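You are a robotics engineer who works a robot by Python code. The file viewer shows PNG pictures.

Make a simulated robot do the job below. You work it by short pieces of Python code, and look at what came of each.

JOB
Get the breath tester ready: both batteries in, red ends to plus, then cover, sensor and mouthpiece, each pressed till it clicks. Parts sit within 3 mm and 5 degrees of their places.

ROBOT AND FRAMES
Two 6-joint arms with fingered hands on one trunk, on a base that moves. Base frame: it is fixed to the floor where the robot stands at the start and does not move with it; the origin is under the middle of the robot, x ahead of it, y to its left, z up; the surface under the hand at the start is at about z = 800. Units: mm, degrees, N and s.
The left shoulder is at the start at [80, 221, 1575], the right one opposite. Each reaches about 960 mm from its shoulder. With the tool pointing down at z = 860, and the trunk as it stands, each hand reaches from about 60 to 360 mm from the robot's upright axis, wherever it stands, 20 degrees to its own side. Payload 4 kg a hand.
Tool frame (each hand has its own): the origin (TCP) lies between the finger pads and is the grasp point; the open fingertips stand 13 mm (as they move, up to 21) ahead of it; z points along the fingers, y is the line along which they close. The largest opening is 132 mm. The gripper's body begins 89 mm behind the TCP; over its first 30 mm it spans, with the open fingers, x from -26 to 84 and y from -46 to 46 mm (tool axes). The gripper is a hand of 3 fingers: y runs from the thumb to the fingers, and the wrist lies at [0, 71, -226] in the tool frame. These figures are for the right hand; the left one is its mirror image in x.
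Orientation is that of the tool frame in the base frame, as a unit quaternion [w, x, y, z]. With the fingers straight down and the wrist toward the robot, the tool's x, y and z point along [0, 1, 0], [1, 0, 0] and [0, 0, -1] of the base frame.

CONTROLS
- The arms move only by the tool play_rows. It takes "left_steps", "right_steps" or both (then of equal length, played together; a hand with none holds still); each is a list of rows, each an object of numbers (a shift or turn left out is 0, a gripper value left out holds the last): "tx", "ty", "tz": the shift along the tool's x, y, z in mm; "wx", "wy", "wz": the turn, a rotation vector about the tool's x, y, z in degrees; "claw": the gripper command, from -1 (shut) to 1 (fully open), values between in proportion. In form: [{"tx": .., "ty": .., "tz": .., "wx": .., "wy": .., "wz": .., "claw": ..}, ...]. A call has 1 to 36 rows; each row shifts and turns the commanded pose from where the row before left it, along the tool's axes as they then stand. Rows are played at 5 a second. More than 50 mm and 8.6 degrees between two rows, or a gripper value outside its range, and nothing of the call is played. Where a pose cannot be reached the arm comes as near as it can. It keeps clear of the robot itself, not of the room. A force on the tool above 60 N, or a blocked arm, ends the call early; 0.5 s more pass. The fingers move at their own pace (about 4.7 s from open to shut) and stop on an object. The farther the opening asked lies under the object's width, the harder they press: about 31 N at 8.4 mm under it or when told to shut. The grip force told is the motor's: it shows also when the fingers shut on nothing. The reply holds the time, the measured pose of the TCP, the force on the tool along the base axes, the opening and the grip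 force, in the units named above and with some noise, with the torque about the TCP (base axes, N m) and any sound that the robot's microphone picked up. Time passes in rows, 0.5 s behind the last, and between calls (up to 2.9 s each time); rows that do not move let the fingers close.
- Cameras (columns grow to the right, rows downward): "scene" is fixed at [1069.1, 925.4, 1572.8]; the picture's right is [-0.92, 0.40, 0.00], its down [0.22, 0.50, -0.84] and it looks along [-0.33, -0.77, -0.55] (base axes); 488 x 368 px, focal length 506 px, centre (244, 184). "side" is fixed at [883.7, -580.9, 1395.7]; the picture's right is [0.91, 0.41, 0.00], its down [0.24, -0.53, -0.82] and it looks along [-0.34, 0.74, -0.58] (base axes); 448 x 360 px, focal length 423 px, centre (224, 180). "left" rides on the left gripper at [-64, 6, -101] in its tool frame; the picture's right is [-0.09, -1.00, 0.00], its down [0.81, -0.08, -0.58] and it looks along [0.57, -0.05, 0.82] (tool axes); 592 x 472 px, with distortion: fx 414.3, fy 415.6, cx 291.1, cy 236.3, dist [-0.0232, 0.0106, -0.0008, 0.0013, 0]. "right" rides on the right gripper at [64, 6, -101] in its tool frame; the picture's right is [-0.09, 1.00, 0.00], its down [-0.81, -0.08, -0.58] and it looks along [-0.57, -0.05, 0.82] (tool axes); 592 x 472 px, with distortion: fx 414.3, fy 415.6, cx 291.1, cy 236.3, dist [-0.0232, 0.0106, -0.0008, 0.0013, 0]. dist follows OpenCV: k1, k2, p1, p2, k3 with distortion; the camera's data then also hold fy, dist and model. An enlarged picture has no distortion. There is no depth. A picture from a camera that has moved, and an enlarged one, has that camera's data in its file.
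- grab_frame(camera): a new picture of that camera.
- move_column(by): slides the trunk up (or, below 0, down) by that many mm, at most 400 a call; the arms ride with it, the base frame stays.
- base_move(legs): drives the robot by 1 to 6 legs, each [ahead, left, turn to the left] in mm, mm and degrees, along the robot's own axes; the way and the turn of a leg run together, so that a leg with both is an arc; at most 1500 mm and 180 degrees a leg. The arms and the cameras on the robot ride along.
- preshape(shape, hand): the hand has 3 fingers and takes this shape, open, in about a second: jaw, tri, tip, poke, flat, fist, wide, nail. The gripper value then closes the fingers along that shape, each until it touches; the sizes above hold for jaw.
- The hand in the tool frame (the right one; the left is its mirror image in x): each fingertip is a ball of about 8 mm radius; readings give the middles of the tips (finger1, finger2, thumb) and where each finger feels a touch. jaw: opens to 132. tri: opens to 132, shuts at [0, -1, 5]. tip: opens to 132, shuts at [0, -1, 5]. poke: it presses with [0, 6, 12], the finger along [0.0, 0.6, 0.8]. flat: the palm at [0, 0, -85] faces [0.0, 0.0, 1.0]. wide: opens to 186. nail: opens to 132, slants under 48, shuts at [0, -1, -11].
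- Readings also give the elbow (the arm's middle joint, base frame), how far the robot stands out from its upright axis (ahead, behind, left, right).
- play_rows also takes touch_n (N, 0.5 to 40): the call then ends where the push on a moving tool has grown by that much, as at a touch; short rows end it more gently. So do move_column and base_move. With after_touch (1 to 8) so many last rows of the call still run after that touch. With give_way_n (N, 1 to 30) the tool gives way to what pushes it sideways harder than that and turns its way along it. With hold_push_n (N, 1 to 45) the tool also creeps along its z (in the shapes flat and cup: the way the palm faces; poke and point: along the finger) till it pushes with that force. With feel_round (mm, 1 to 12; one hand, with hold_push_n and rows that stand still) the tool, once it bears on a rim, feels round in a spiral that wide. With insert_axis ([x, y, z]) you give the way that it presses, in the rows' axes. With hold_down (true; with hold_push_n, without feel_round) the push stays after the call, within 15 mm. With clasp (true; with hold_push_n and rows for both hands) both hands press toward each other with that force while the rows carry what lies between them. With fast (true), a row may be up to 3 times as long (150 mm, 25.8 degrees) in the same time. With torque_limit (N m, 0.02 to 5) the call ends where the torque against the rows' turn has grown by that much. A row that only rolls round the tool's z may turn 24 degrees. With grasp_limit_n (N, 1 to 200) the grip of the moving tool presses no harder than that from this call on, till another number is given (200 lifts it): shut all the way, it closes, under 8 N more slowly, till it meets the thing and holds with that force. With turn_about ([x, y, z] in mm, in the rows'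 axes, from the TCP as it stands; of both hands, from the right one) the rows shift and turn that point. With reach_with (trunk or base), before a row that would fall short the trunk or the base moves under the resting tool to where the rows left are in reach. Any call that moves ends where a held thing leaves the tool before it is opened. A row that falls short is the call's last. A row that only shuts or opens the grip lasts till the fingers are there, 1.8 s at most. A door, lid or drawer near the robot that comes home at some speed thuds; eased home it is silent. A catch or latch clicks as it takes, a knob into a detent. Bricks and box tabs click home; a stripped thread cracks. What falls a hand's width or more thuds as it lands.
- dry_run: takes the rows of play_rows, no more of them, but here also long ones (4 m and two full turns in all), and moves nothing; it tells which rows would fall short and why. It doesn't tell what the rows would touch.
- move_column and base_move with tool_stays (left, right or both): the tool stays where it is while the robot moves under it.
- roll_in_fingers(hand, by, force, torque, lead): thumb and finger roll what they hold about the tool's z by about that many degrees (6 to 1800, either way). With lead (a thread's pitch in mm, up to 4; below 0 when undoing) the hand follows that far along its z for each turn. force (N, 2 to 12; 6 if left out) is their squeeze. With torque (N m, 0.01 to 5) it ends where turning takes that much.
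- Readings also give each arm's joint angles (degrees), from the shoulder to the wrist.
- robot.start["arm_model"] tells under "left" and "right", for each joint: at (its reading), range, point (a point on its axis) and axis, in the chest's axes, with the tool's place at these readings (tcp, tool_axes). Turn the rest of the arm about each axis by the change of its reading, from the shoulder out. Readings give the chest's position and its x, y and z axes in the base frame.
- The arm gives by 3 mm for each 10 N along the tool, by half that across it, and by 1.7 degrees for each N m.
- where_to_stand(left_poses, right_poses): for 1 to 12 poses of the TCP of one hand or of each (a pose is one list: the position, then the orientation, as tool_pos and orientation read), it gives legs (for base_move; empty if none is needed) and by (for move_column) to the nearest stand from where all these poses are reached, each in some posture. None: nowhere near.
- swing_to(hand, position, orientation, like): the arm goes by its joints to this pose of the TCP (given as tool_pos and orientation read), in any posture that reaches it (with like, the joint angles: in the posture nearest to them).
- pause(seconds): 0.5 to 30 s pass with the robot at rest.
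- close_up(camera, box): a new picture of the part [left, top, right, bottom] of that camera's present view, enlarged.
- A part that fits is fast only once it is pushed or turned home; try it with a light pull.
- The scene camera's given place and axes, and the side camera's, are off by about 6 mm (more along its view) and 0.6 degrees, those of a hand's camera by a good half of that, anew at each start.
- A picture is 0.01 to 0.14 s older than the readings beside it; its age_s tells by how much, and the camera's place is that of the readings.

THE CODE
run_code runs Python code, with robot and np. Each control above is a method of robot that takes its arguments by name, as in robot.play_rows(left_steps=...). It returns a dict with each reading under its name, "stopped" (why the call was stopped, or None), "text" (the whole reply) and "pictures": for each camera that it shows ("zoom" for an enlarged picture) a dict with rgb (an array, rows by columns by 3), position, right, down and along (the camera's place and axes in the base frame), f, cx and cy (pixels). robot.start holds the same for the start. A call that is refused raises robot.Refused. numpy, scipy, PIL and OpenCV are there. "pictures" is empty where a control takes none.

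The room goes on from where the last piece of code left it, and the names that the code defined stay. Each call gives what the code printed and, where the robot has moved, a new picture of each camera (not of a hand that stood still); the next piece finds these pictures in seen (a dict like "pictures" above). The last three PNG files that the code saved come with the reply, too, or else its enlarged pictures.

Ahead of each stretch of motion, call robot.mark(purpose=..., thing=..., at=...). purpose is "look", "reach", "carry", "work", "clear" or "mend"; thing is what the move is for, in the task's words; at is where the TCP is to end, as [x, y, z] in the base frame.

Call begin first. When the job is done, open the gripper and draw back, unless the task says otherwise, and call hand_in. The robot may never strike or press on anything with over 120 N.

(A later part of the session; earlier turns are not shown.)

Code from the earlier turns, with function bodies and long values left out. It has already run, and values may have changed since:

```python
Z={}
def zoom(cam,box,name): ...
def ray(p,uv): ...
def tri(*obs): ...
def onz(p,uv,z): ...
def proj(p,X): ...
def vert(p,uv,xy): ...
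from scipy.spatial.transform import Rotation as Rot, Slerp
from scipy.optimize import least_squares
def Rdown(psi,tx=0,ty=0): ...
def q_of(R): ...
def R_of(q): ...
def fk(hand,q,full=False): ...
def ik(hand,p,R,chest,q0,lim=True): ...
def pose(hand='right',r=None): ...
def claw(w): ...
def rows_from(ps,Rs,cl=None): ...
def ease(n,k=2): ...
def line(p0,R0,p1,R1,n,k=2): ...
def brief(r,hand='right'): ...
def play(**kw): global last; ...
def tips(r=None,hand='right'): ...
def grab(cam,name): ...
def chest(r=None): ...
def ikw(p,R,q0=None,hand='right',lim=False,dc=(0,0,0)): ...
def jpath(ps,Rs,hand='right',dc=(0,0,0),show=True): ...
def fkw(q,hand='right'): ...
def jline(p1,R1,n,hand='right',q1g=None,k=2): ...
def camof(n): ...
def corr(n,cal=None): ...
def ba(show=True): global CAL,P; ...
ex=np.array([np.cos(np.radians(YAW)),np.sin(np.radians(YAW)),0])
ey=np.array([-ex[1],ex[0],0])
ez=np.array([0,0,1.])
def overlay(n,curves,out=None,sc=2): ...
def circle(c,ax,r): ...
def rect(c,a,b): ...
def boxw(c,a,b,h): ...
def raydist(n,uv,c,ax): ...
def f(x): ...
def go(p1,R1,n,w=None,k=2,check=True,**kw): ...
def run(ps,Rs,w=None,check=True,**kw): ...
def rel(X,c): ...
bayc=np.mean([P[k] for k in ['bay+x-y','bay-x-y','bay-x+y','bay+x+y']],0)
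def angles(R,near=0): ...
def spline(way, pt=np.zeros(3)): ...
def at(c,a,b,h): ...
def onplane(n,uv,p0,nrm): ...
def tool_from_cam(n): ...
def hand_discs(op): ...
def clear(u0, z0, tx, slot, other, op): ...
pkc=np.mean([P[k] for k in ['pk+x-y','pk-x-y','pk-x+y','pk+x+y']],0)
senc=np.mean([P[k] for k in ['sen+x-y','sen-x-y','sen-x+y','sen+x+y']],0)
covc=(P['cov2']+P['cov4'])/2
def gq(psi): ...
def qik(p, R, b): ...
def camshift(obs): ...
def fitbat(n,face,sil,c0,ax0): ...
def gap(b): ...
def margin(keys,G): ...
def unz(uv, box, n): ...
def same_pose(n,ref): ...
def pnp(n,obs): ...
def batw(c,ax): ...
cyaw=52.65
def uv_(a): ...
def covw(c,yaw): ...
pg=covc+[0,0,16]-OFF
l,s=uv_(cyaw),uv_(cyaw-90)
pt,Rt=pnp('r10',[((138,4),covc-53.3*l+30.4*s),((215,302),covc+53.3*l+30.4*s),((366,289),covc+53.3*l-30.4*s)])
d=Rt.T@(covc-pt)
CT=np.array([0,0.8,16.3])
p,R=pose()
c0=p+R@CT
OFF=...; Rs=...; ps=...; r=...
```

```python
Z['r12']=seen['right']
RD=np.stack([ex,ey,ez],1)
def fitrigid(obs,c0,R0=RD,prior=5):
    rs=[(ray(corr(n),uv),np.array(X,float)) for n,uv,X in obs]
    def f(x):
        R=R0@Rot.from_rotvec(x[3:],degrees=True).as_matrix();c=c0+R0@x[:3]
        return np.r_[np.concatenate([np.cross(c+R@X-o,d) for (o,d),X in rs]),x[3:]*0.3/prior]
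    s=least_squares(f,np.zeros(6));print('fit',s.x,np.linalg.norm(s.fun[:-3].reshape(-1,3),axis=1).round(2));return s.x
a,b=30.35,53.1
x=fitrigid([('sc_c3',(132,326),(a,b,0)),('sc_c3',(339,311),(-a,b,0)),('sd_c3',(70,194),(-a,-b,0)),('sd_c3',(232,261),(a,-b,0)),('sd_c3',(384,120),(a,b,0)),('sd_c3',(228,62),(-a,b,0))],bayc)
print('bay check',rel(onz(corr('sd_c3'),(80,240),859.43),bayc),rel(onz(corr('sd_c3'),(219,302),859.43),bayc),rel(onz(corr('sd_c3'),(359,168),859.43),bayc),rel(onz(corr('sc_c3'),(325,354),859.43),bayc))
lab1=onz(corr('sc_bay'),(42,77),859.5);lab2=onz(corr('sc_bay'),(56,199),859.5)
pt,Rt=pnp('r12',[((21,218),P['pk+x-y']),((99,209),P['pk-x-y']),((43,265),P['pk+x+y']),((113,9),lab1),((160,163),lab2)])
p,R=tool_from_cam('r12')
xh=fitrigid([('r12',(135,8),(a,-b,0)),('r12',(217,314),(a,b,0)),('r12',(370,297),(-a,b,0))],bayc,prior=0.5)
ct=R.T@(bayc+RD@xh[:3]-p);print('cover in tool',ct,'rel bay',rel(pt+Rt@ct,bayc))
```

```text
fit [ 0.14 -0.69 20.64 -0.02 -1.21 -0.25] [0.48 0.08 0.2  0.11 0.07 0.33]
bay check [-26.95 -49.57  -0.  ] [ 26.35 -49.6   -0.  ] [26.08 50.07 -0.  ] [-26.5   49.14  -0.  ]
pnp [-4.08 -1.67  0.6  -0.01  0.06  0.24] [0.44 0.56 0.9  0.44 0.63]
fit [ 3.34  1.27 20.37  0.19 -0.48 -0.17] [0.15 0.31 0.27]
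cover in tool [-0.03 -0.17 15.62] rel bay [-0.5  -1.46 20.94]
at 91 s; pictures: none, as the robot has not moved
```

```python
def shiftrot(steps,pt):
    # steps: list of (dx,dy,dz,rx,ry,rz) cumulative, in the tester's axes, about tool point pt
    p,R=pose();c=p+R@pt;ps=[p];Rs=[R]
    for s_ in steps:
        s_=np.array(s_,float);Rn=Rot.from_rotvec(RD@s_[3:],degrees=True).as_matrix()@R
        ps.append(c+RD@s_[:3]-Rn@pt);Rs.append(Rn)
    return ps,Rs
z_before=pose()[0][2]
ps,Rs=shiftrot([(0,0.9,-z,0,0.8,0.25) for z in (3,7,10,12,13.5,15,16.5,18,19)],CT)
r=run(ps,Rs,touch_n=3)
print('sunk',z_before-pose()[0][2])
zoom('scene',[205,235,265,280],'sc_c4')
zoom('side',[294,160,354,208],'sd_c4')
```

```text
t 92.8 stop stopped in row 9 (right hand): the force on the tool changed by as much as was asked; the commanded pose now lies on the row's line, as far along as the tool got | p [777.2 181.9 879.7] psi -195.4 z [-0.05  0.01 -1.  ] F [-0.2, -2.6, 1.4] T [0.02, -0.02, 0.01] w 10.9 g 13.5
   tips [[12.2, 12.6, 4.2], [-11.6, 12.8, 5.0], [0.2, -11.2, 2.9]] q [7.8, 7.1, 0.0, 88.8, -20.9, -65.1, -144.1] chest [148.0, 238.9, 1481.1] base [143.5, 239.4, 24.7]
    right_touch : [[12.4, 8.4, 4.7], [-11.1, 7.7, 5.6], [-0.2, -6.8, 5.4]]
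    right joints allow a turn about the tool's z of : [90.0, -20.0]
    stopped in row 9 (right hand) : the force on the tool changed by as much as was asked; the commanded pose now lies on the row's line, as far along as the tool got
sunk 16.299999999999955
sc_c4 {'position': array([1069.1,  925.4, 1572.8]), 'right': array([-0.92,  0.4 ,  0.  ]), 'down': array([ 0.22,  0.5 , -0.84]), 'along': array([-0.33, -0.77, -0.55]), 'f': 4111.7, 'cx': 317.2, 'cy': -413.8, 'age_s': 0.103, 'rgb': (368, 488, 3)}
sd_c4 {'position': array([ 883.7, -580.9, 1395.7]), 'right': array([0.91, 0.41, 0.  ]), 'down': array([ 0.24, -0.53, -0.82]), 'along': array([-0.34,  0.74, -0.58]), 'f': 3157.6, 'cx': -522.7, 'cy': 150.1, 'age_s': 0.12, 'rgb': (360, 448, 3)}
at 93 s; pictures: scene, right, side, sc_c4.png, sd_c4.png
```

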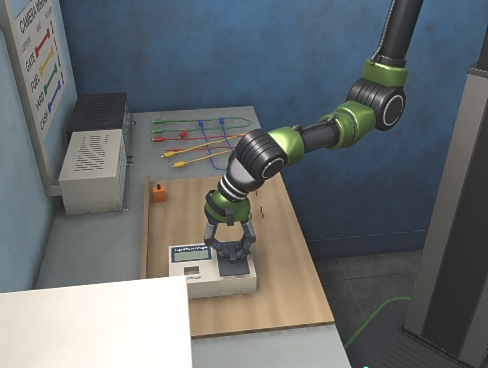

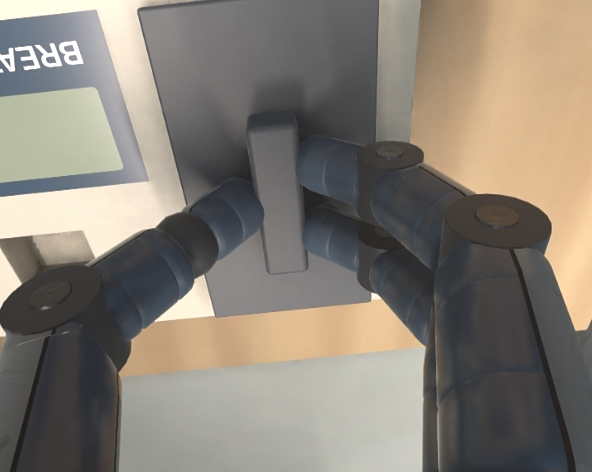

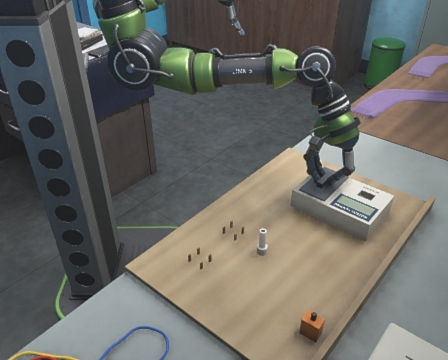

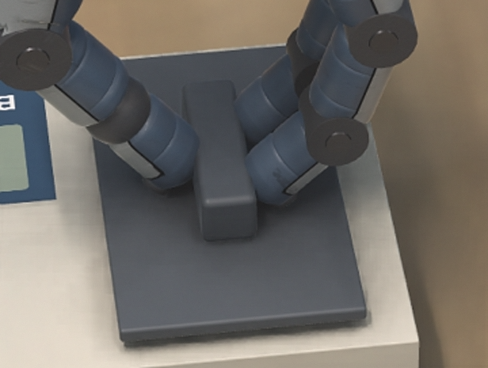

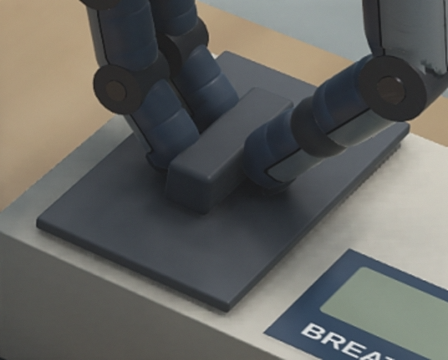

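```python
x=fitrigid([('sc_c4',(120,334),(a,b,0)),('sc_c4',(368,313),(-a,b,0)),('sd_c4',(36,220),(-a,-b,0)),('sd_c4',(228,305),(a,-b,0)),('sd_c4',(410,126),(a,b,0)),('sd_c4',(224,50),(-a,b,0))],bayc)
robot.mark(purpose="work",thing="cover",at=(pose()[0]+[0,0,-3]).tolist())
ps,Rs=shiftrot([(0,-0.6,-z,0,0,0) for z in np.arange(1.5,16,1.5)],CT)
r=run(ps,Rs,touch_n=22)
zoom('scene',[205,235,265,280],'sc_c5')
zoom('side',[294,160,354,208],'sd_c5')
```

```text
fit [ 0.04  0.86  4.85  1.67  0.12 -0.13] [0.6  0.35 0.17 0.18 0.22 0.63]
t 95.7 stop stopped in row 10 (right hand): the force on the tool changed by as much as was asked; the commanded pose now lies on the row's line, as far along as the tool got | p [778.4 182.  877. ] psi -195.4 z [-0.05  0.01 -1.  ] F [-4.9, -2.7, 4.1] T [0.03, 0.1, 0.03] w 12.6 g 14.0
   tips [[12.1, 14.0, 4.7], [-11.1, 13.9, 5.4], [0.5, -12.0, 2.8]] q [7.9, 7.2, 0.0, 88.1, -21.0, -64.6, -143.9] chest [146.6, 239.7, 1479.4] base [143.6, 239.4, 24.7]
    right_touch : [[11.7, 8.9, 4.7], [-11.5, 8.6, 4.9], [0.0, -5.4, 3.2]]
    right joints allow a turn about the tool's z of : [90.0, -20.0]
    heard : snap
    stopped in row 10 (right hand) : the force on the tool changed by as much as was asked; the commanded pose now lies on the row's line, as far along as the tool got
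sc_c5 {'position': array([1069.1,  925.4, 1572.8]), 'right': array([-0.92,  0.4 ,  0.  ]), 'down': array([ 0.22,  0.5 , -0.84]), 'along': array([-0.33, -0.77, -0.55]), 'f': 4111.7, 'cx': 317.2, 'cy': -413.8, 'age_s': 0.101, 'rgb': (368, 488, 3)}
sd_c5 {'position': array([ 883.7, -580.9, 1395.7]), 'right': array([0.91, 0.41, 0.  ]), 'down': array([ 0.24, -0.53, -0.82]), 'along': array([-0.34,  0.74, -0.58]), 'f': 3157.6, 'cx': -522.7, 'cy': 150.1, 'age_s': 0.118, 'rgb': (360, 448, 3)}
at 96 s; pictures: scene, side, sc_c5.png, sd_c5.png
```

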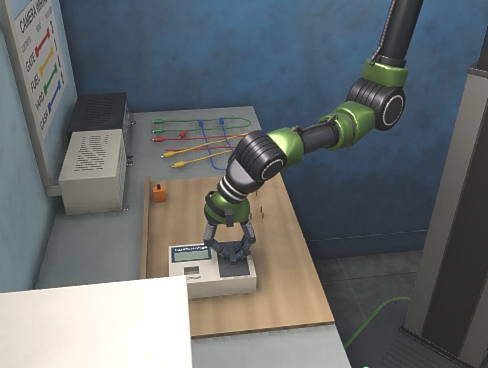

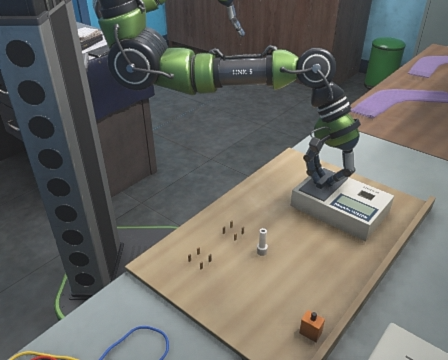

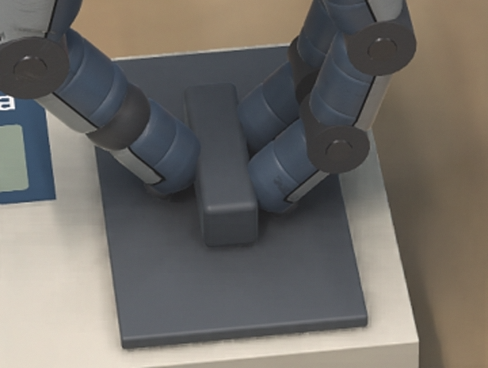

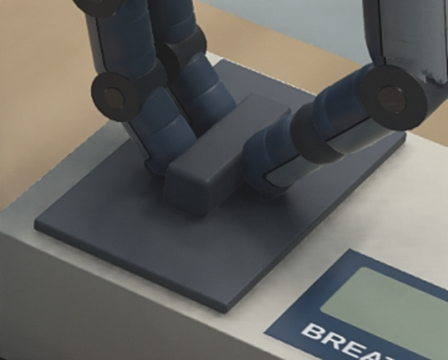

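```python
x=fitrigid([('sc_c5',(121,341),(a,b,0)),('sc_c5',(368,319),(-a,b,0)),('sd_c5',(34,222),(-a,-b,0)),('sd_c5',(226,307),(a,-b,0)),('sd_c5',(407,134),(a,b,0)),('sd_c5',(222,58),(-a,b,0))],bayc)
ps,Rs=shiftrot([(-0.6,-0.5,z,0,0,0) for z in (1.8,3.5,3.5,3.5,3.5)],CT)
r=run(ps,Rs)
zoom('scene',[205,235,265,280],'sc_c6')
print(np.abs(Z['sc_c6']['rgb'][300:360].astype(float)-Z['sc_c5']['rgb'][300:360]).mean())
```

```text
fit [-0.15  0.34  3.27  0.49  0.19 -0.16] [0.52 0.23 0.23 0.21 0.16 0.49]
t 96.7 stop None | p [777.4 182.3 877. ] psi -195.2 z [-0.05  0.01 -1.  ] F [0.4, 0.8, -1.7] T [0.03, 0.0, -0.03] w 11.5 g 14.0
   tips [[12.1, 14.0, 4.7], [-11.4, 12.7, 4.8], [0.3, -12.8, 3.0]] q [7.8, 7.0, 0.0, 88.7, -21.0, -64.9, -144.0] chest [147.6, 238.8, 1479.3] base [143.6, 239.4, 24.7]
    left_mean force : [0.19, 0.22, 0.05]
    right_mean force : [0.46, 0.19, -1.68]
    right_touch : [[11.8, 8.0, 4.9], [-10.2, 8.3, 5.0], [0.2, -5.9, 2.6]]
    right joints allow a turn about the tool's z of : [90.0, -20.0]
sc_c6 {'position': array([1069.1,  925.4, 1572.8]), 'right': array([-0.92,  0.4 ,  0.  ]), 'down': array([ 0.22,  0.5 , -0.84]), 'along': array([-0.33, -0.77, -0.55]), 'f': 4111.7, 'cx': 317.2, 'cy': -413.8, 'age_s': 0.121, 'rgb': (368, 488, 3)}
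1.043693078324226
at 97 s; pictures: scene, side, sc_c6.png
```

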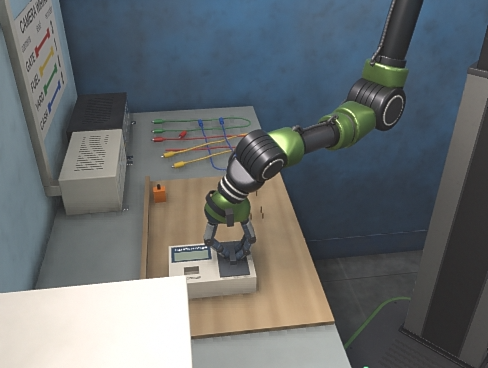

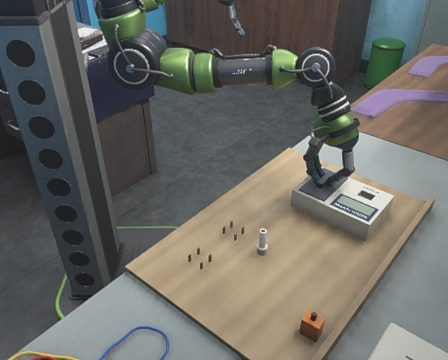

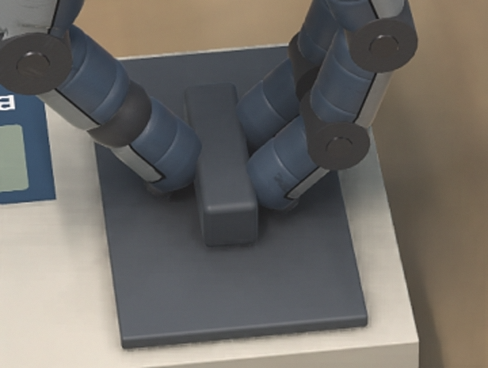

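```python
ps,Rs=shiftrot([(0,0,1.3,0,0,0)]*3,CT)
r=run(ps,Rs)
zoom('scene',[205,235,265,280],'sc_c7')
dd=np.abs(Z['sc_c7']['rgb'][300:360].astype(float)-Z['sc_c5']['rgb'][300:360]).mean();print(dd)
if r['right_mean force'][2]<-2 and dd<1.5:
    p,R=pose()
    robot.mark(purpose="clear",thing="cover",at=(p+[0,0,25]).tolist())
    ps,Rs=shiftrot([(0,0,z,0,0,0) for z in (-1,-1,2,10,20)],CT)
    r=run(ps,Rs,w=36)
    OFF=-2.4*ex-1.1*ey+0.7*ez
    pg=senc+[0,0,-2]-OFF
    robot.mark(purpose="reach",thing="sensor",at=pg.tolist())
    ps,Rs=spline([(4,np.array([786,135,915]),(150,-2.5,0)),(16,pg+[-1,6,58],(81,-2.5,0)),(20,pg+[0,0,20],(78.9,-2.5,0))])
    print(max(np.linalg.norm([a['wx'],a['wy'],a['wz']]) for a in rows_from(ps,Rs)))
    r=run(ps,Rs)
    zoom('scene',[128,160,192,208],'sc_s1')
    zoom('side',[276,285,348,343],'sd_s1')
    zoom('right',[150,70,400,270],'r_s1')
```

```text
t 97.4 stop None | p [777.1 182.3 877.4] psi -195.4 z [-0.06  0.01 -1.  ] F [2.3, 1.1, -5.4] T [0.02, 0.01, -0.02] w 10.7 g 14.3
   tips [[12.4, 13.4, 4.8], [-11.4, 12.7, 4.8], [0.3, -12.8, 3.0]] q [7.8, 6.9, 0.0, 88.9, -21.0, -65.0, -144.1] chest [149.1, 240.8, 1479.8] base [143.6, 239.4, 24.7]
    left_mean force : [0.0, -0.41, 0.02]
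    right_mean force : [1.18, 0.88, -4.63]
    right_touch : [[12.3, 8.5, 4.7], [-10.1, 7.2, 5.4], [-0.7, -5.2, 3.5]]
    right joints allow a turn about the tool's z of : [90.0, -20.0]
sc_c7 {'position': array([1069.1,  925.4, 1572.8]), 'right': array([-0.92,  0.4 ,  0.  ]), 'down': array([ 0.22,  0.5 , -0.84]), 'along': array([-0.33, -0.77, -0.55]), 'f': 4111.7, 'cx': 317.2, 'cy': -413.8, 'age_s': 0.124, 'rgb': (368, 488, 3)}
1.448485883424408
t 98.8 stop None | p [776.3 181.4 898.6] psi -195.4 z [-0.05  0.01 -1.  ] F [-0.4, 0.3, -0.4] T [0.0, -0.02, 0.01] w 33.8 g 0.0
   tips [[12.3, 25.7, 6.1], [-12.8, 26.0, 5.1], [0.1, -26.3, 4.1]] q [7.8, 7.0, 0.0, 92.1, -20.5, -68.0, -145.3] chest [148.9, 240.6, 1479.2] base [143.5, 239.4, 24.7]
    right joints allow a turn about the tool's z of : [90.0, -20.0]
7.4608171988654455
t 104.1 stop None | p [ 842.2 -152.4  865.5] psi 79.1 z [ 0.    0.04 -1.  ] F [0.0, -0.2, -0.2] T [-0.01, -0.01, 0.01] w 33.8 g 0.1
   tips [[12.3, 25.7, 6.1], [-12.8, 26.0, 5.1], [0.1, -26.3, 4.1]] q [42.0, 32.8, 0.0, 48.4, -38.0, -79.4, -89.5] chest [148.1, 238.2, 1480.8] base [143.6, 239.4, 24.7]
    right joints allow a turn about the tool's z of : [30.0, -70.0]
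sc_s1 {'position': array([1069.1,  925.4, 1572.8]), 'right': array([-0.92,  0.4 ,  0.  ]), 'down': array([ 0.22,  0.5 , -0.84]), 'along': array([-0.33, -0.77, -0.55]), 'f': 3854.7, 'cx': 884.5, 'cy': 184.0, 'age_s': 0.117, 'rgb': (368, 488, 3)}
sd_s1 {'position': array([ 883.7, -580.9, 1395.7]), 'right': array([0.91, 0.41, 0.  ]), 'down': array([ 0.24, -0.53, -0.82]), 'along': array([-0.34,  0.74, -0.58]), 'f': 2624.9, 'cx': -322.2, 'cy': -651.7, 'age_s': 0.101, 'rgb': (360, 448, 3)}
r_s1 {'position': array([ 779.4, -141.5,  967.9]), 'right': array([0.28, 0.96, 0.04]), 'down': array([ 0.78, -0.26,  0.57]), 'along': array([ 0.56, -0.13, -0.82]), 'f': 976.2, 'cx': 334.8, 'cy': 394.5, 'age_s': 0.125, 'rgb': (476, 592, 3)}
at 104 s; pictures: scene, right, side, sc_s1.png, sd_s1.png, r_s1.png
```

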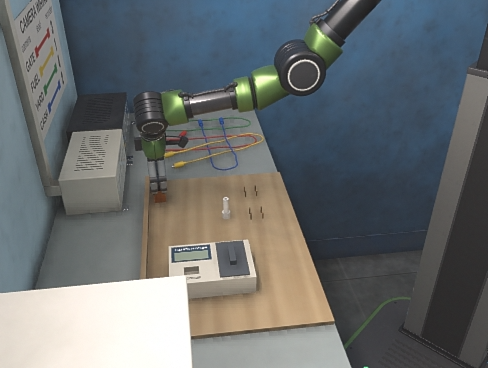

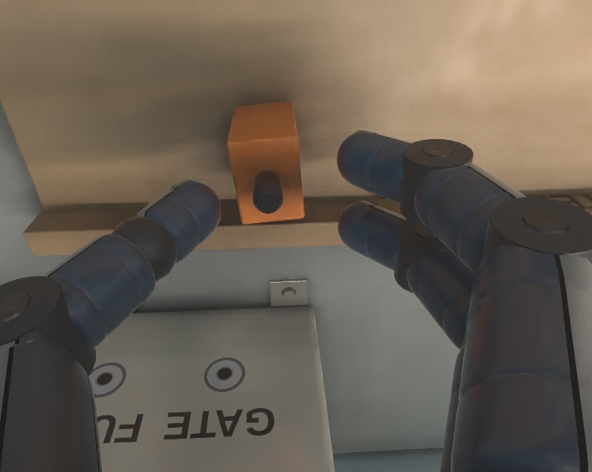

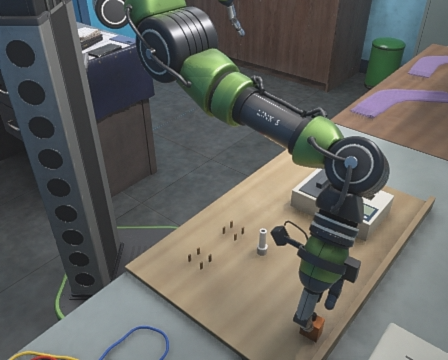

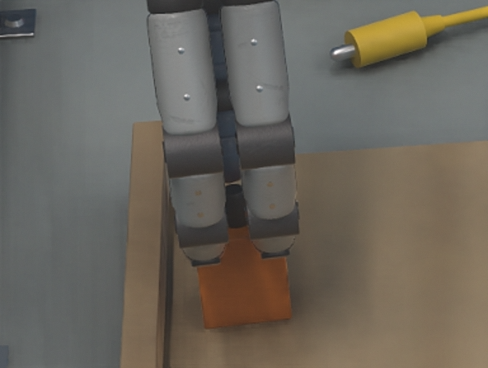

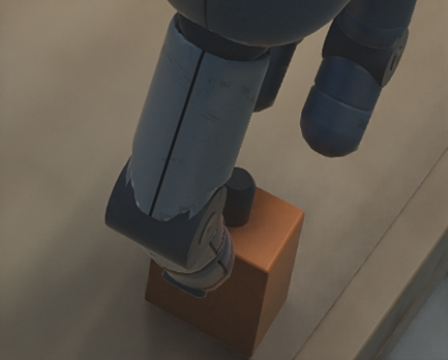

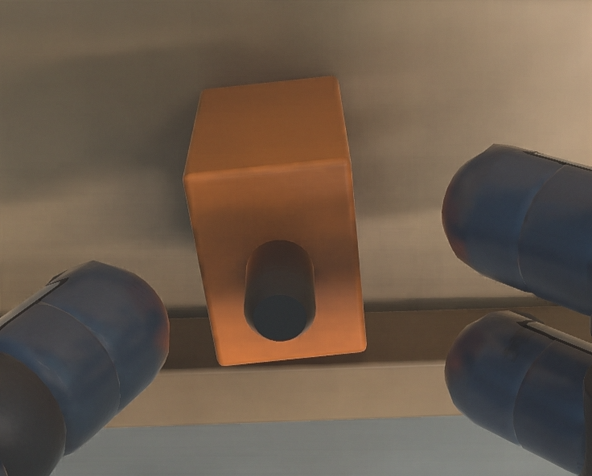

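```python
dn=np.array([0,0,-35.4])
pt,Rt=pnp('r_s1',[((182,177),P['sen-x-y']),((351,159),P['sen-x+y']),((219,367),P['sen+x-y']),((367,351),P['sen+x+y']),((201,90),P['sen-x-y']+dn),((338,75),P['sen-x+y']+dn),((281,317),P['sen_top'])])
p,R=pose();print('OFF',rel(pt-p,0),'sensor top in tool',Rt.T@(senc-pt))
print('fixed cams f2',Rt.T@(tri((corr('sc_s1'),(205,238)),(corr('sd_s1'),(331,128)))[0]-pt))
print('nail mid',Rt.T@(onplane('sc_s1',(240,260),pt+28*Rt[:,1],Rt[:,1])-pt))
```

```text
pnp [-0.29  3.39 -3.13  0.04  0.03  0.03] [0.39 0.27 0.49 0.46 0.29 0.38 0.06]
OFF [-1.21  0.33 -2.23] sensor top in tool [ 0.85 -3.39 15.69]
fixed cams f2 [-10.81  24.37   3.83]
nail mid [ 0.05 28.   11.58]
at 104 s; pictures: none, as the robot has not moved
```

```python
p,R=pose()
r=go(p+R@[0.3,-2.8,19],Rdown(78.9,-2.5),5,k=1)
zoom('scene',[135,168,185,206],'sc_s2')
zoom('right',[150,90,400,290],'r_s2')
```

```text
t 105.6 stop None | p [ 841.8 -156.5  846.1] psi 79.0 z [ 0.01  0.05 -1.  ] F [0.5, 0.5, -0.1] T [-0.01, 0.02, -0.01] w 33.8 g 0.1
   tips [[12.3, 25.7, 6.1], [-12.8, 26.0, 5.1], [0.1, -26.3, 4.1]] q [42.1, 34.3, 0.0, 42.5, -38.5, -75.8, -86.8] chest [148.1, 238.2, 1480.8] base [143.6, 239.4, 24.7]
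    right joints allow a turn about the tool's z of : [20.0, -70.0]
sc_s2 {'position': array([1069.1,  925.4, 1572.8]), 'right': array([-0.92,  0.4 ,  0.  ]), 'down': array([ 0.22,  0.5 , -0.84]), 'along': array([-0.33, -0.77, -0.55]), 'f': 4895.7, 'cx': 1057.5, 'cy': 154.9, 'age_s': 0.123, 'rgb': (368, 488, 3)}
r_s2 {'position': array([ 779.2, -140.6,  947.2]), 'right': array([0.28, 0.96, 0.04]), 'down': array([ 0.78, -0.25,  0.57]), 'along': array([ 0.56, -0.13, -0.82]), 'f': 976.6, 'cx': 334.7, 'cy': 347.4, 'age_s': 0.097, 'rgb': (476, 592, 3)}
at 106 s; pictures: scene, right, side, sc_s2.png, r_s2.png
```

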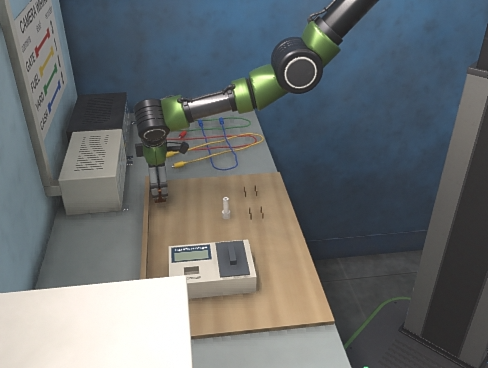

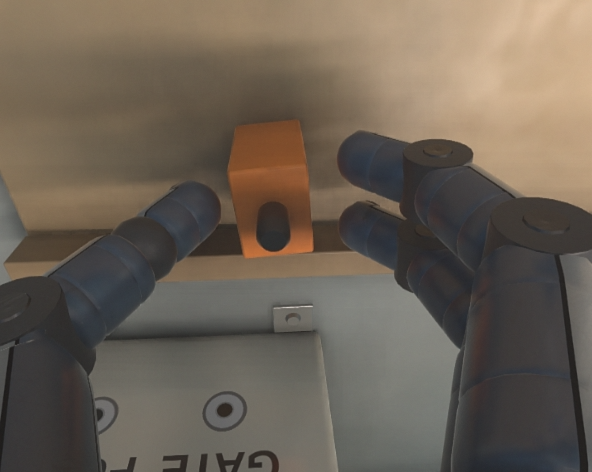

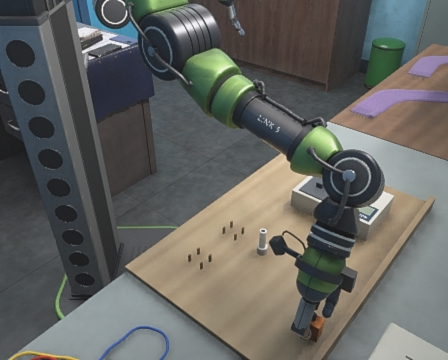

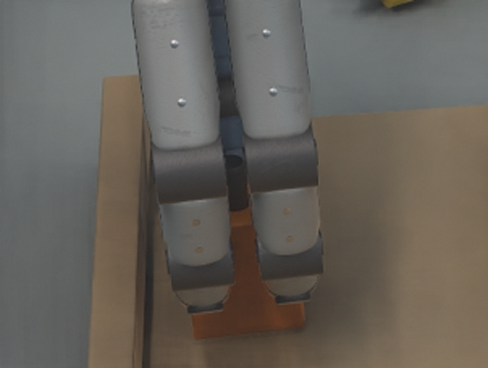

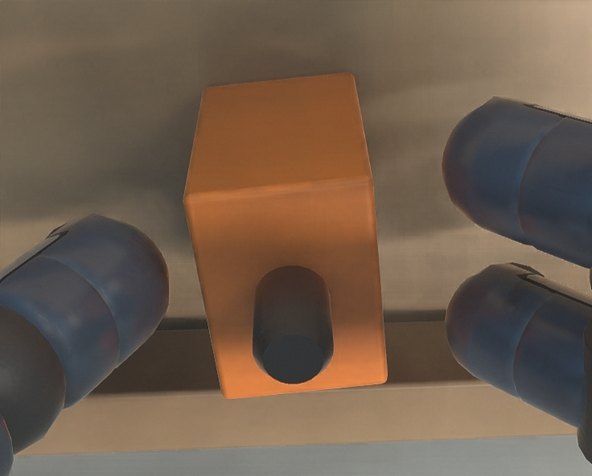

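```python
pt,Rt=pnp('r_s2',[((183,197),P['sen-x-y']),((373,177),P['sen-x+y']),((222,400),P['sen+x-y']),((388,383),P['sen+x+y']),((204,87),P['sen-x-y']+dn),((355,72),P['sen-x+y']+dn),((294,358),P['sen_top'])])
p,R=pose();print('OFF',rel(pt-p,0),'sensor top in tool',Rt.T@(senc-pt))
r=play(right_steps=[dict(claw=-1,tz=0.5)]+[{}]*5,grasp_limit_n=20)
zoom('right',[150,90,400,290],'r_s3')
ST=np.array([0,-0.5,-2.])
if 16<r['right_gripper_width']<23 and all(x is not None for x in r.get('right_touch',[None])):
    robot.mark(purpose="carry",thing="sensor",at=(pkc+[0,0,21]).tolist())
    p,R=pose();c0=p+R@ST
    OFF=-2.2*ex-1.8*ey+0.5*ez
    ps,Rs=spline([(3,c0+[-1,2,28],(78.9,-2.5,0)),(7,c0+[0,70,66],(78,-2.5,0)),(16,at(pkc-OFF,0,-5,52),(74.4,-2.5,0)),(19,at(pkc-OFF,0,0,35.4+7),(74.4,-2.5,0))],ST)
    r=run(ps,Rs)
    zoom('scene',[165,236,225,281],'sc_s4')
    zoom('side',[340,158,400,206],'sd_s4')
    zoom('right',[150,70,400,270],'r_s4')
```

```text
pnp [-1.35  1.33 -0.48 -0.    0.09  0.02] [0.32 0.18 0.56 0.51 0.28 0.42 0.05]
OFF [-2.72  3.   -0.8 ] sensor top in tool [ 0.05 -1.25 -2.21]
t 107.8 stop None | p [ 842.2 -154.9  845.4] psi 79.0 z [ 0.01  0.05 -1.  ] F [0.0, -0.1, -0.7] T [0.0, 0.03, 0.02] w 18.6 g 20.1
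   tips [[11.7, 16.3, 5.1], [-10.9, 17.0, 4.3], [0.2, -15.6, 2.8]] q [42.1, 34.4, 0.0, 42.2, -38.6, -75.7, -86.7] chest [148.1, 238.2, 1480.8] base [143.6, 239.4, 24.7]
    left_mean force : [-0.02, 0.01, 0.06]
    right_mean force : [-0.19, 0.07, -0.2]
    right_touch : [[12.5, 11.7, 5.3], [-10.6, 12.4, 4.8], [0.4, -10.7, 4.1]]
    right joints allow a turn about the tool's z of : [20.0, -70.0]
r_s3 {'position': array([ 780.2, -141.8,  947.8]), 'right': array([0.28, 0.96, 0.04]), 'down': array([ 0.78, -0.26,  0.57]), 'along': array([ 0.56, -0.13, -0.82]), 'f': 976.6, 'cx': 334.7, 'cy': 347.4, 'age_s': 0.106, 'rgb': (476, 592, 3)}
t 112.0 stop None | p [866.4 183.7 899. ] psi 74.1 z [ 0.02  0.04 -1.  ] F [0.3, 0.4, 0.3] T [0.02, -0.01, 0.03] w 18.6 g 20.3
   tips [[11.7, 16.3, 5.1], [-10.9, 17.0, 4.3], [0.2, -15.6, 2.8]] q [8.3, 37.3, 0.0, 46.4, -32.1, -103.4, -59.5] chest [149.0, 240.6, 1480.0] base [143.6, 239.4, 24.7]
    right_touch : [[12.1, 11.4, 5.3], [-12.4, 11.9, 5.8], [0.4, -10.4, 3.3]]
    right joints allow a turn about the tool's z of : [50.0, -110.0]
sc_s4 {'position': array([1069.1,  925.4, 1572.8]), 'right': array([-0.92,  0.4 ,  0.  ]), 'down': array([ 0.22,  0.5 , -0.84]), 'along': array([-0.33, -0.77, -0.55]), 'f': 4111.7, 'cx': 642.5, 'cy': -421.9, 'age_s': 0.097, 'rgb': (368, 488, 3)}
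sd_s4 {'position': array([ 883.7, -580.9, 1395.7]), 'right': array([0.91, 0.41, 0.  ]), 'down': array([ 0.24, -0.53, -0.82]), 'along': array([-0.34,  0.74, -0.58]), 'f': 3157.6, 'cx': -866.1, 'cy': 165.1, 'age_s': 0.115, 'rgb': (360, 448, 3)}
r_s4 {'position': array([ 803.7,  201.9, 1000.3]), 'right': array([0.36, 0.93, 0.04]), 'down': array([ 0.75, -0.32,  0.58]), 'along': array([ 0.55, -0.18, -0.82]), 'f': 976.2, 'cx': 334.8, 'cy': 394.5, 'age_s': 0.105, 'rgb': (476, 592, 3)}
at 112 s; pictures: scene, right, side, sc_s4.png, sd_s4.png, r_s4.png
```

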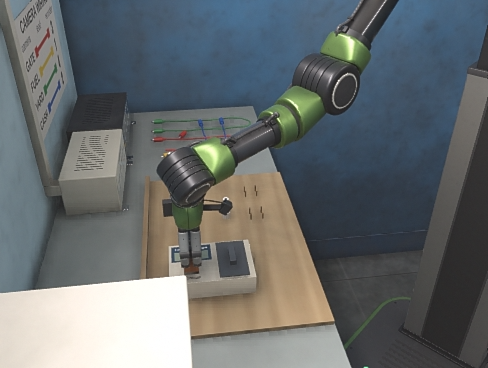

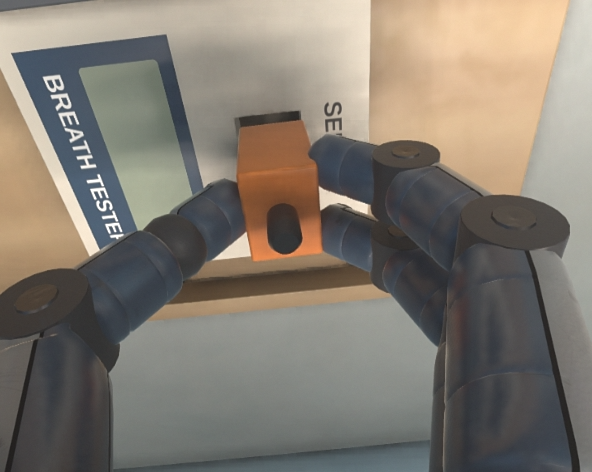

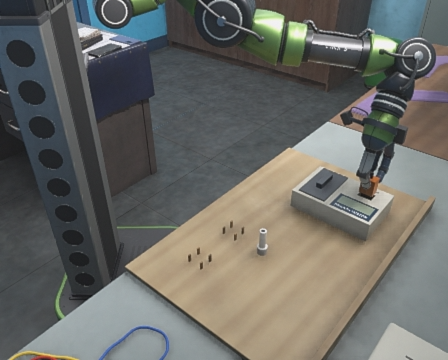

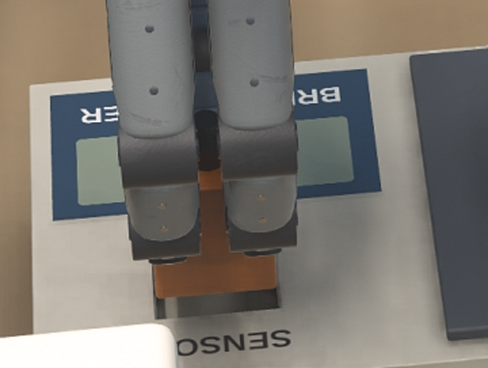

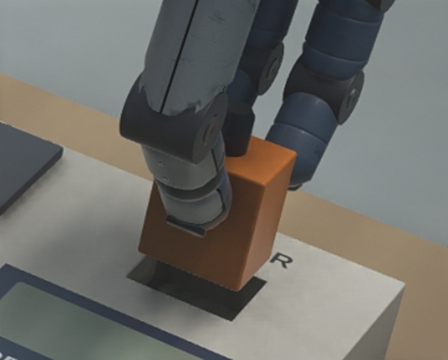

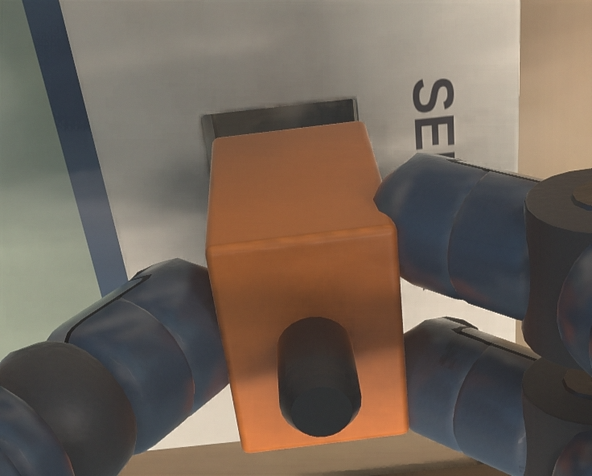

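```python
Z['r13']=seen['right'];same_pose('r_s4','r13')
def jointfit(obs,known,c0,prior=5):
    hn=[n for n,_,_ in obs if n[0]=='r'][0];oc=corr(hn)['position']
    A=[(n[0]=='r',ray(corr(n),uv),np.array(X,float)) for n,uv,X in obs];B=[(ray(corr(n),uv),X) for n,uv,X in known]
    def f(x):
        R=RD@Rot.from_rotvec(x[3:6],degrees=True).as_matrix();c=c0+RD@x[:3];dR=Rot.from_rotvec(x[9:],degrees=True).as_matrix()
        res=[np.cross(c+R@X-o-x[6:9],dR@d) if h else np.cross(c+R@X-o,d) for h,(o,d),X in A]+[np.cross(X-o-x[6:9],dR@d) for (o,d),X in B]
        return np.r_[np.concatenate(res),x[3:6]*0.3/prior,x[6:9]*0.1,x[9:]*1.2]
    s=least_squares(f,np.zeros(12));print('fit',s.x[:6],'cam',s.x[6:],np.linalg.norm(s.fun[:-9].reshape(-1,3),axis=1).round(2));return s.x
sa,sb,sh=14.75,10.6,35.4
fx=[('sc_s4',(156,298),(sa,sb,0)),('sc_s4',(277,288),(-sa,sb,0)),('sd_s4',(138,250),(-sa,-sb,0)),('sd_s4',(238,292),(sa,-sb,0)),('sd_s4',(270,259),(sa,sb,0)),('sd_s4',(265,186),(sa,-sb,sh)),('sd_s4',(297,152),(sa,sb,sh))]
hx=[('r_s4',(212,138),(-sa,-sb,0)),('r_s4',(364,121),(-sa,sb,0)),('r_s4',(204,248),(-sa,-sb,sh)),('r_s4',(397,224),(-sa,sb,sh)),('r_s4',(243,454),(sa,-sb,sh)),('r_s4',(409,432),(sa,sb,sh)),('r_s4',(322,411),(0,0,sh+13.1))]
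fitrigid(fx,pkc)
x=jointfit(fx+hx,[('r_s4',(201,115),P['pk-x-y']),('r_s4',(357,96),P['pk-x+y']),('r13',(11,53),lab1),('r13',(166,34),lab2)],pkc)
print([rel(onz(corr(n),uv,859.44),pkc) for n,uv in [('sc_s4',(156,319)),('sc_s4',(282,308)),('sd_s4',(126,277)),('sd_s4',(232,321)),('sd_s4',(267,281))]])
```

```text
fit [-0.1   1.4   7.71 -1.33 -0.22 -0.53] [0.24 0.11 0.29 0.15 0.27 0.14 0.29]
fit [-0.04  1.18  7.68 -1.85 -0.43 -0.24] cam [-2.85 -0.66  0.29  0.1   0.08 -0.1 ] [0.25 0.13 0.44 0.14 0.13 0.31 0.23 0.32 0.29 0.24 0.25 0.2  0.35 0.05 0.14 0.17 0.22 0.39]
[array([15.42, 11.32, -0.  ]), array([-15.81,  11.48,  -0.  ]), array([-15.53, -11.7 ,  -0.  ]), array([ 15.6 , -11.58,  -0.  ]), array([15.36, 11.69, -0.  ])]
at 112 s; pictures: none, as the robot has not moved
```

```python
SB=np.array([0,-1.2,33.4])
ps,Rs=shiftrot([(0,-0.7,-2,0.9,0.2,0.2),(0,-1.3,-4.5,1.7,0.35,0.35)],SB)
r=run(ps,Rs)
zoom('scene',[170,252,214,285],'sc_s5')
zoom('side',[346,170,390,205],'sd_s5')
zoom('right',[150,70,400,270],'r_s5')
```

```text
t 112.8 stop None | p [865.9 180.4 893.1] psi 74.5 z [ 0.01  0.07 -1.  ] F [0.1, -0.5, -0.4] T [0.0, 0.01, -0.01] w 17.9 g 20.3
   tips [[11.7, 16.3, 5.1], [-10.9, 17.0, 4.3], [-0.1, -15.9, 3.1]] q [9.2, 36.7, 0.0, 46.8, -30.8, -102.2, -60.5] chest [148.8, 240.4, 1480.0] base [143.6, 239.4, 24.7]
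    right_touch : [[11.9, 12.1, 5.3], [-12.2, 11.6, 4.2], [0.8, -10.2, 4.0]]
    right joints allow a turn about the tool's z of : [50.0, -110.0]
sc_s5 {'position': array([1069.1,  925.4, 1572.8]), 'right': array([-0.92,  0.4 ,  0.  ]), 'down': array([ 0.22,  0.5 , -0.84]), 'along': array([-0.33, -0.77, -0.55]), 'f': 5606.9, 'cx': 820.7, 'cy': -753.2, 'age_s': 0.117, 'rgb': (368, 488, 3)}
sd_s5 {'position': array([ 883.7, -580.9, 1395.7]), 'right': array([0.91, 0.41, 0.  ]), 'down': array([ 0.24, -0.53, -0.82]), 'along': array([-0.34,  0.74, -0.58]), 'f': 4305.8, 'cx': -1242.2, 'cy': 103.6, 'age_s': 0.101, 'rgb': (360, 448, 3)}
r_s5 {'position': array([804.5, 196.7, 995.4]), 'right': array([0.36, 0.93, 0.07]), 'down': array([ 0.76, -0.33,  0.56]), 'along': array([ 0.55, -0.15, -0.82]), 'f': 976.2, 'cx': 334.8, 'cy': 394.5, 'age_s': 0.125, 'rgb': (476, 592, 3)}
at 113 s; pictures: scene, right, side, sc_s5.png, sd_s5.png, r_s5.png
```

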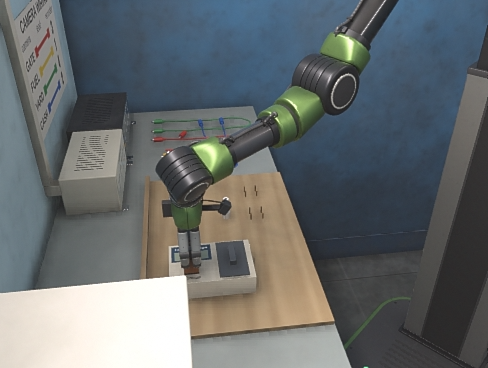

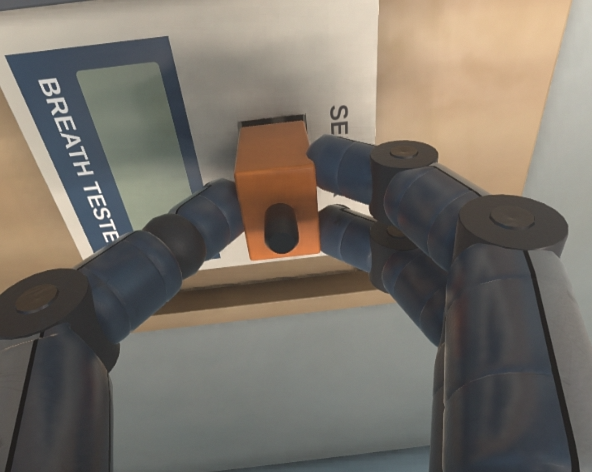

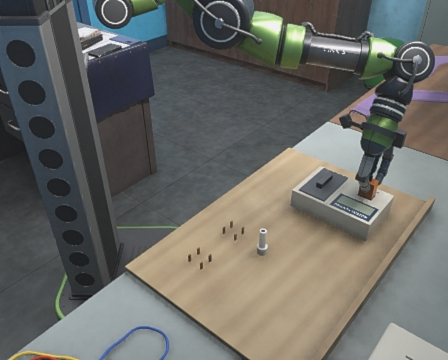

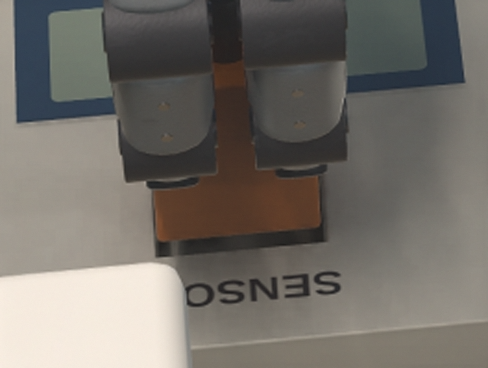

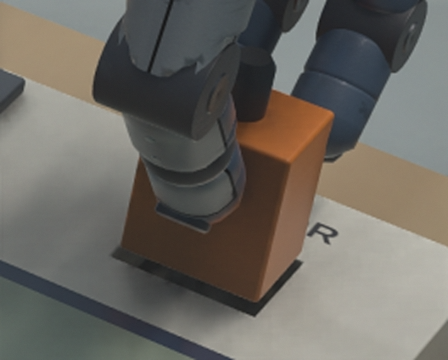

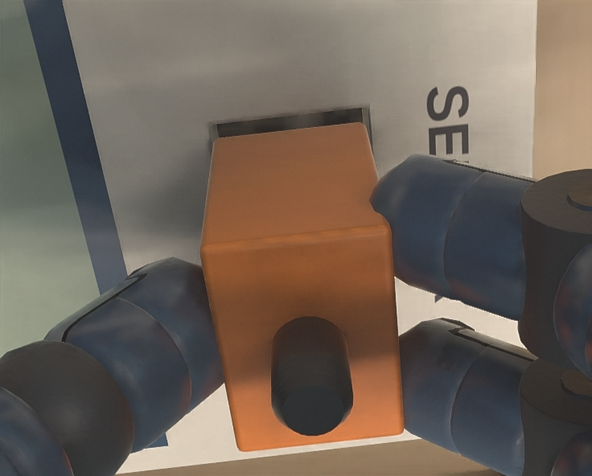

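```python
x=fitrigid([('sc_s5',(158,242),(sa,sb,0)),('sc_s5',(322,227),(-sa,sb,0)),('sd_s5',(121,246),(-sa,-sb,0)),('sd_s5',(257,303),(sa,-sb,0)),('sd_s5',(300,257),(sa,sb,0)),('sd_s5',(291,164),(sa,-sb,sh)),('sd_s5',(335,114),(sa,sb,sh))],pkc)
z_before=pose()[0][2]
ps,Rs=shiftrot([(0,0,-z,0,0,0) for z in np.arange(1.8,18,1.8)],SB)
r=run(ps,Rs,touch_n=4)
print('sunk',z_before-pose()[0][2])
zoom('scene',[170,252,214,285],'sc_s6')
zoom('side',[346,170,390,205],'sd_s6')
zoom('right',[150,70,400,270],'r_s6')
```

```text
fit [ 0.27 -0.45  2.47  0.51  0.19 -0.06] [0.08 0.24 0.48 0.41 0.47 0.22 0.31]
t 114.8 stop stopped in row 7 (right hand): the force on the tool changed by as much as was asked; the commanded pose now lies on the row's line, as far along as the tool got | p [865.4 180.7 887.5] psi 74.5 z [ 0.01  0.07 -1.  ] F [0.2, 0.0, 0.2] T [0.03, -0.01, -0.02] w 17.9 g 19.7
   tips [[11.7, 16.3, 5.1], [-10.9, 17.0, 4.3], [0.1, -17.3, 3.5]] q [9.2, 37.2, 0.0, 44.7, -30.7, -100.9, -59.7] chest [149.1, 240.6, 1480.0] base [143.6, 239.4, 24.7]
    right_touch : [[11.8, 10.5, 4.7], [-12.3, 11.9, 3.7], [0.2, -11.9, 3.2]]
    right joints allow a turn about the tool's z of : [40.0, -110.0]
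    stopped in row 7 (right hand) : the force on the tool changed by as much as was asked; the commanded pose now lies on the row's line, as far along as the tool got
sunk 5.600000000000023
sc_s6 {'position': array([1069.1,  925.4, 1572.8]), 'right': array([-0.92,  0.4 ,  0.  ]), 'down': array([ 0.22,  0.5 , -0.84]), 'along': array([-0.33, -0.77, -0.55]), 'f': 5606.9, 'cx': 820.7, 'cy': -753.2, 'age_s': 0.098, 'rgb': (368, 488, 3)}
sd_s6 {'position': array([ 883.7, -580.9, 1395.7]), 'right': array([0.91, 0.41, 0.  ]), 'down': array([ 0.24, -0.53, -0.82]), 'along': array([-0.34,  0.74, -0.58]), 'f': 4305.8, 'cx': -1242.2, 'cy': 103.6, 'age_s': 0.116, 'rgb': (360, 448, 3)}
r_s6 {'position': array([805.2, 196.2, 988.6]), 'right': array([0.35, 0.93, 0.07]), 'down': array([ 0.76, -0.33,  0.56]), 'along': array([ 0.55, -0.15, -0.82]), 'f': 976.2, 'cx': 334.8, 'cy': 394.5, 'age_s': 0.106, 'rgb': (476, 592, 3)}
at 115 s; pictures: scene, right, side, sc_s6.png, sd_s6.png, r_s6.png
```

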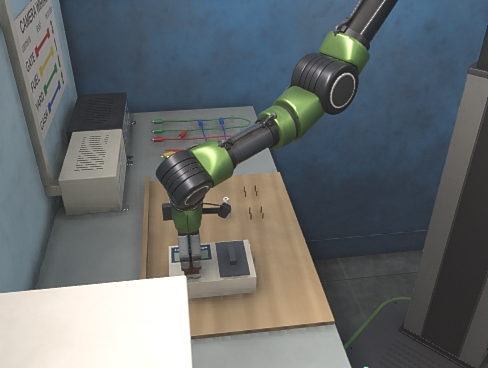

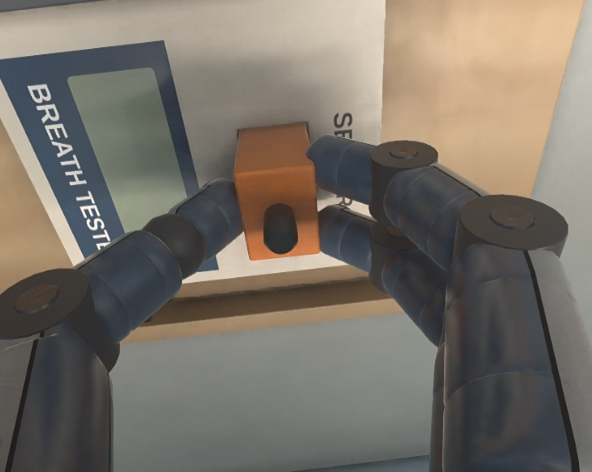

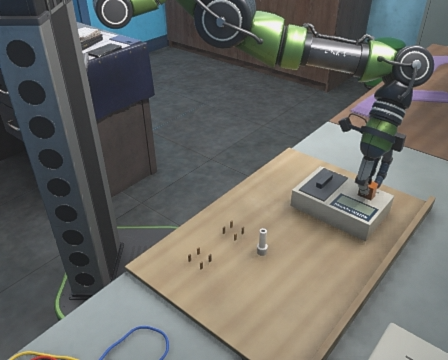

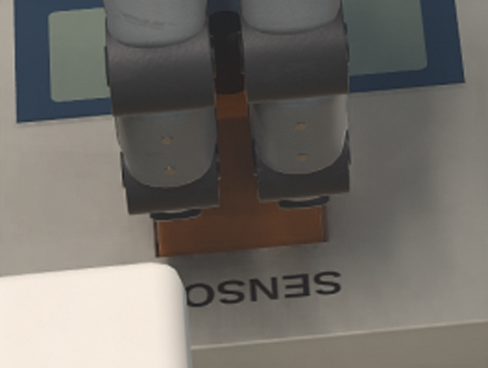

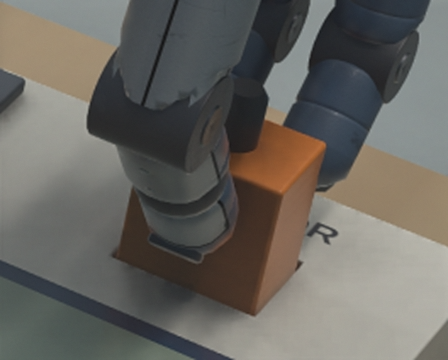

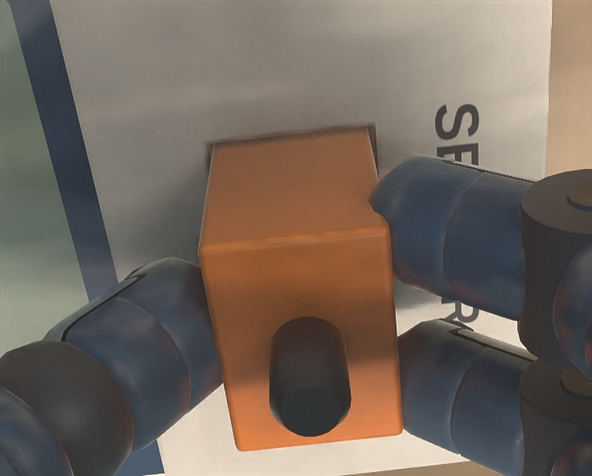

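```python
robot.mark(purpose="work",thing="sensor",at=(pose()[0]+[0,0,-9]).tolist())
z_before=pose()[0][2]
ps,Rs=shiftrot([(0,0.3,-z,0,0,0) for z in np.r_[0.5,np.arange(2,25,2)]],SB)
r=run(ps,Rs,w=0,touch_n=22,grasp_limit_n=28)
print('sunk',z_before-pose()[0][2])
zoom('scene',[170,252,214,285],'sc_s7')
zoom('side',[346,170,390,205],'sd_s7')
zoom('right',[150,70,400,270],'r_s7')
```

```text
t 118.0 stop stopped in row 13 (right hand): the force on the tool changed by as much as was asked; the commanded pose now lies on the row's line, as far along as the tool got | p [866.7 181.1 875.6] psi 74.6 z [ 0.01  0.07 -1.  ] F [-3.1, -0.6, 3.9] T [0.08, 0.04, 0.04] w 21.7 g 28.1
   tips [[11.8, 17.6, 3.9], [-12.6, 16.6, 3.6], [-0.3, -15.5, 2.2]] q [9.2, 38.5, 0.0, 40.4, -30.4, -98.3, -58.3] chest [147.7, 241.4, 1480.3] base [143.6, 239.4, 24.7]
    right_touch : [[11.4, 12.2, 3.6], [-11.2, 12.1, 3.8], [-0.1, -10.3, 3.7]]
    right joints allow a turn about the tool's z of : [20.0, -110.0]
    heard : snap
    stopped in row 13 (right hand) : the force on the tool changed by as much as was asked; the commanded pose now lies on the row's line, as far along as the tool got
sunk 11.899999999999977
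sc_s7 {'position': array([1069.1,  925.4, 1572.8]), 'right': array([-0.92,  0.4 ,  0.  ]), 'down': array([ 0.22,  0.5 , -0.84]), 'along': array([-0.33, -0.77, -0.55]), 'f': 5606.9, 'cx': 820.7, 'cy': -753.2, 'age_s': 0.118, 'rgb': (368, 488, 3)}
sd_s7 {'position': array([ 883.7, -580.9, 1395.7]), 'right': array([0.91, 0.41, 0.  ]), 'down': array([ 0.24, -0.53, -0.82]), 'along': array([-0.34,  0.74, -0.58]), 'f': 4305.8, 'cx': -1242.2, 'cy': 103.6, 'age_s': 0.102, 'rgb': (360, 448, 3)}
r_s7 {'position': array([803.3, 198.1, 978. ]), 'right': array([0.35, 0.93, 0.07]), 'down': array([ 0.76, -0.33,  0.56]), 'along': array([ 0.55, -0.15, -0.82]), 'f': 976.2, 'cx': 334.8, 'cy': 394.5, 'age_s': 0.125, 'rgb': (476, 592, 3)}
at 118 s; pictures: scene, right, side, sc_s7.png, sd_s7.png, r_s7.png
```

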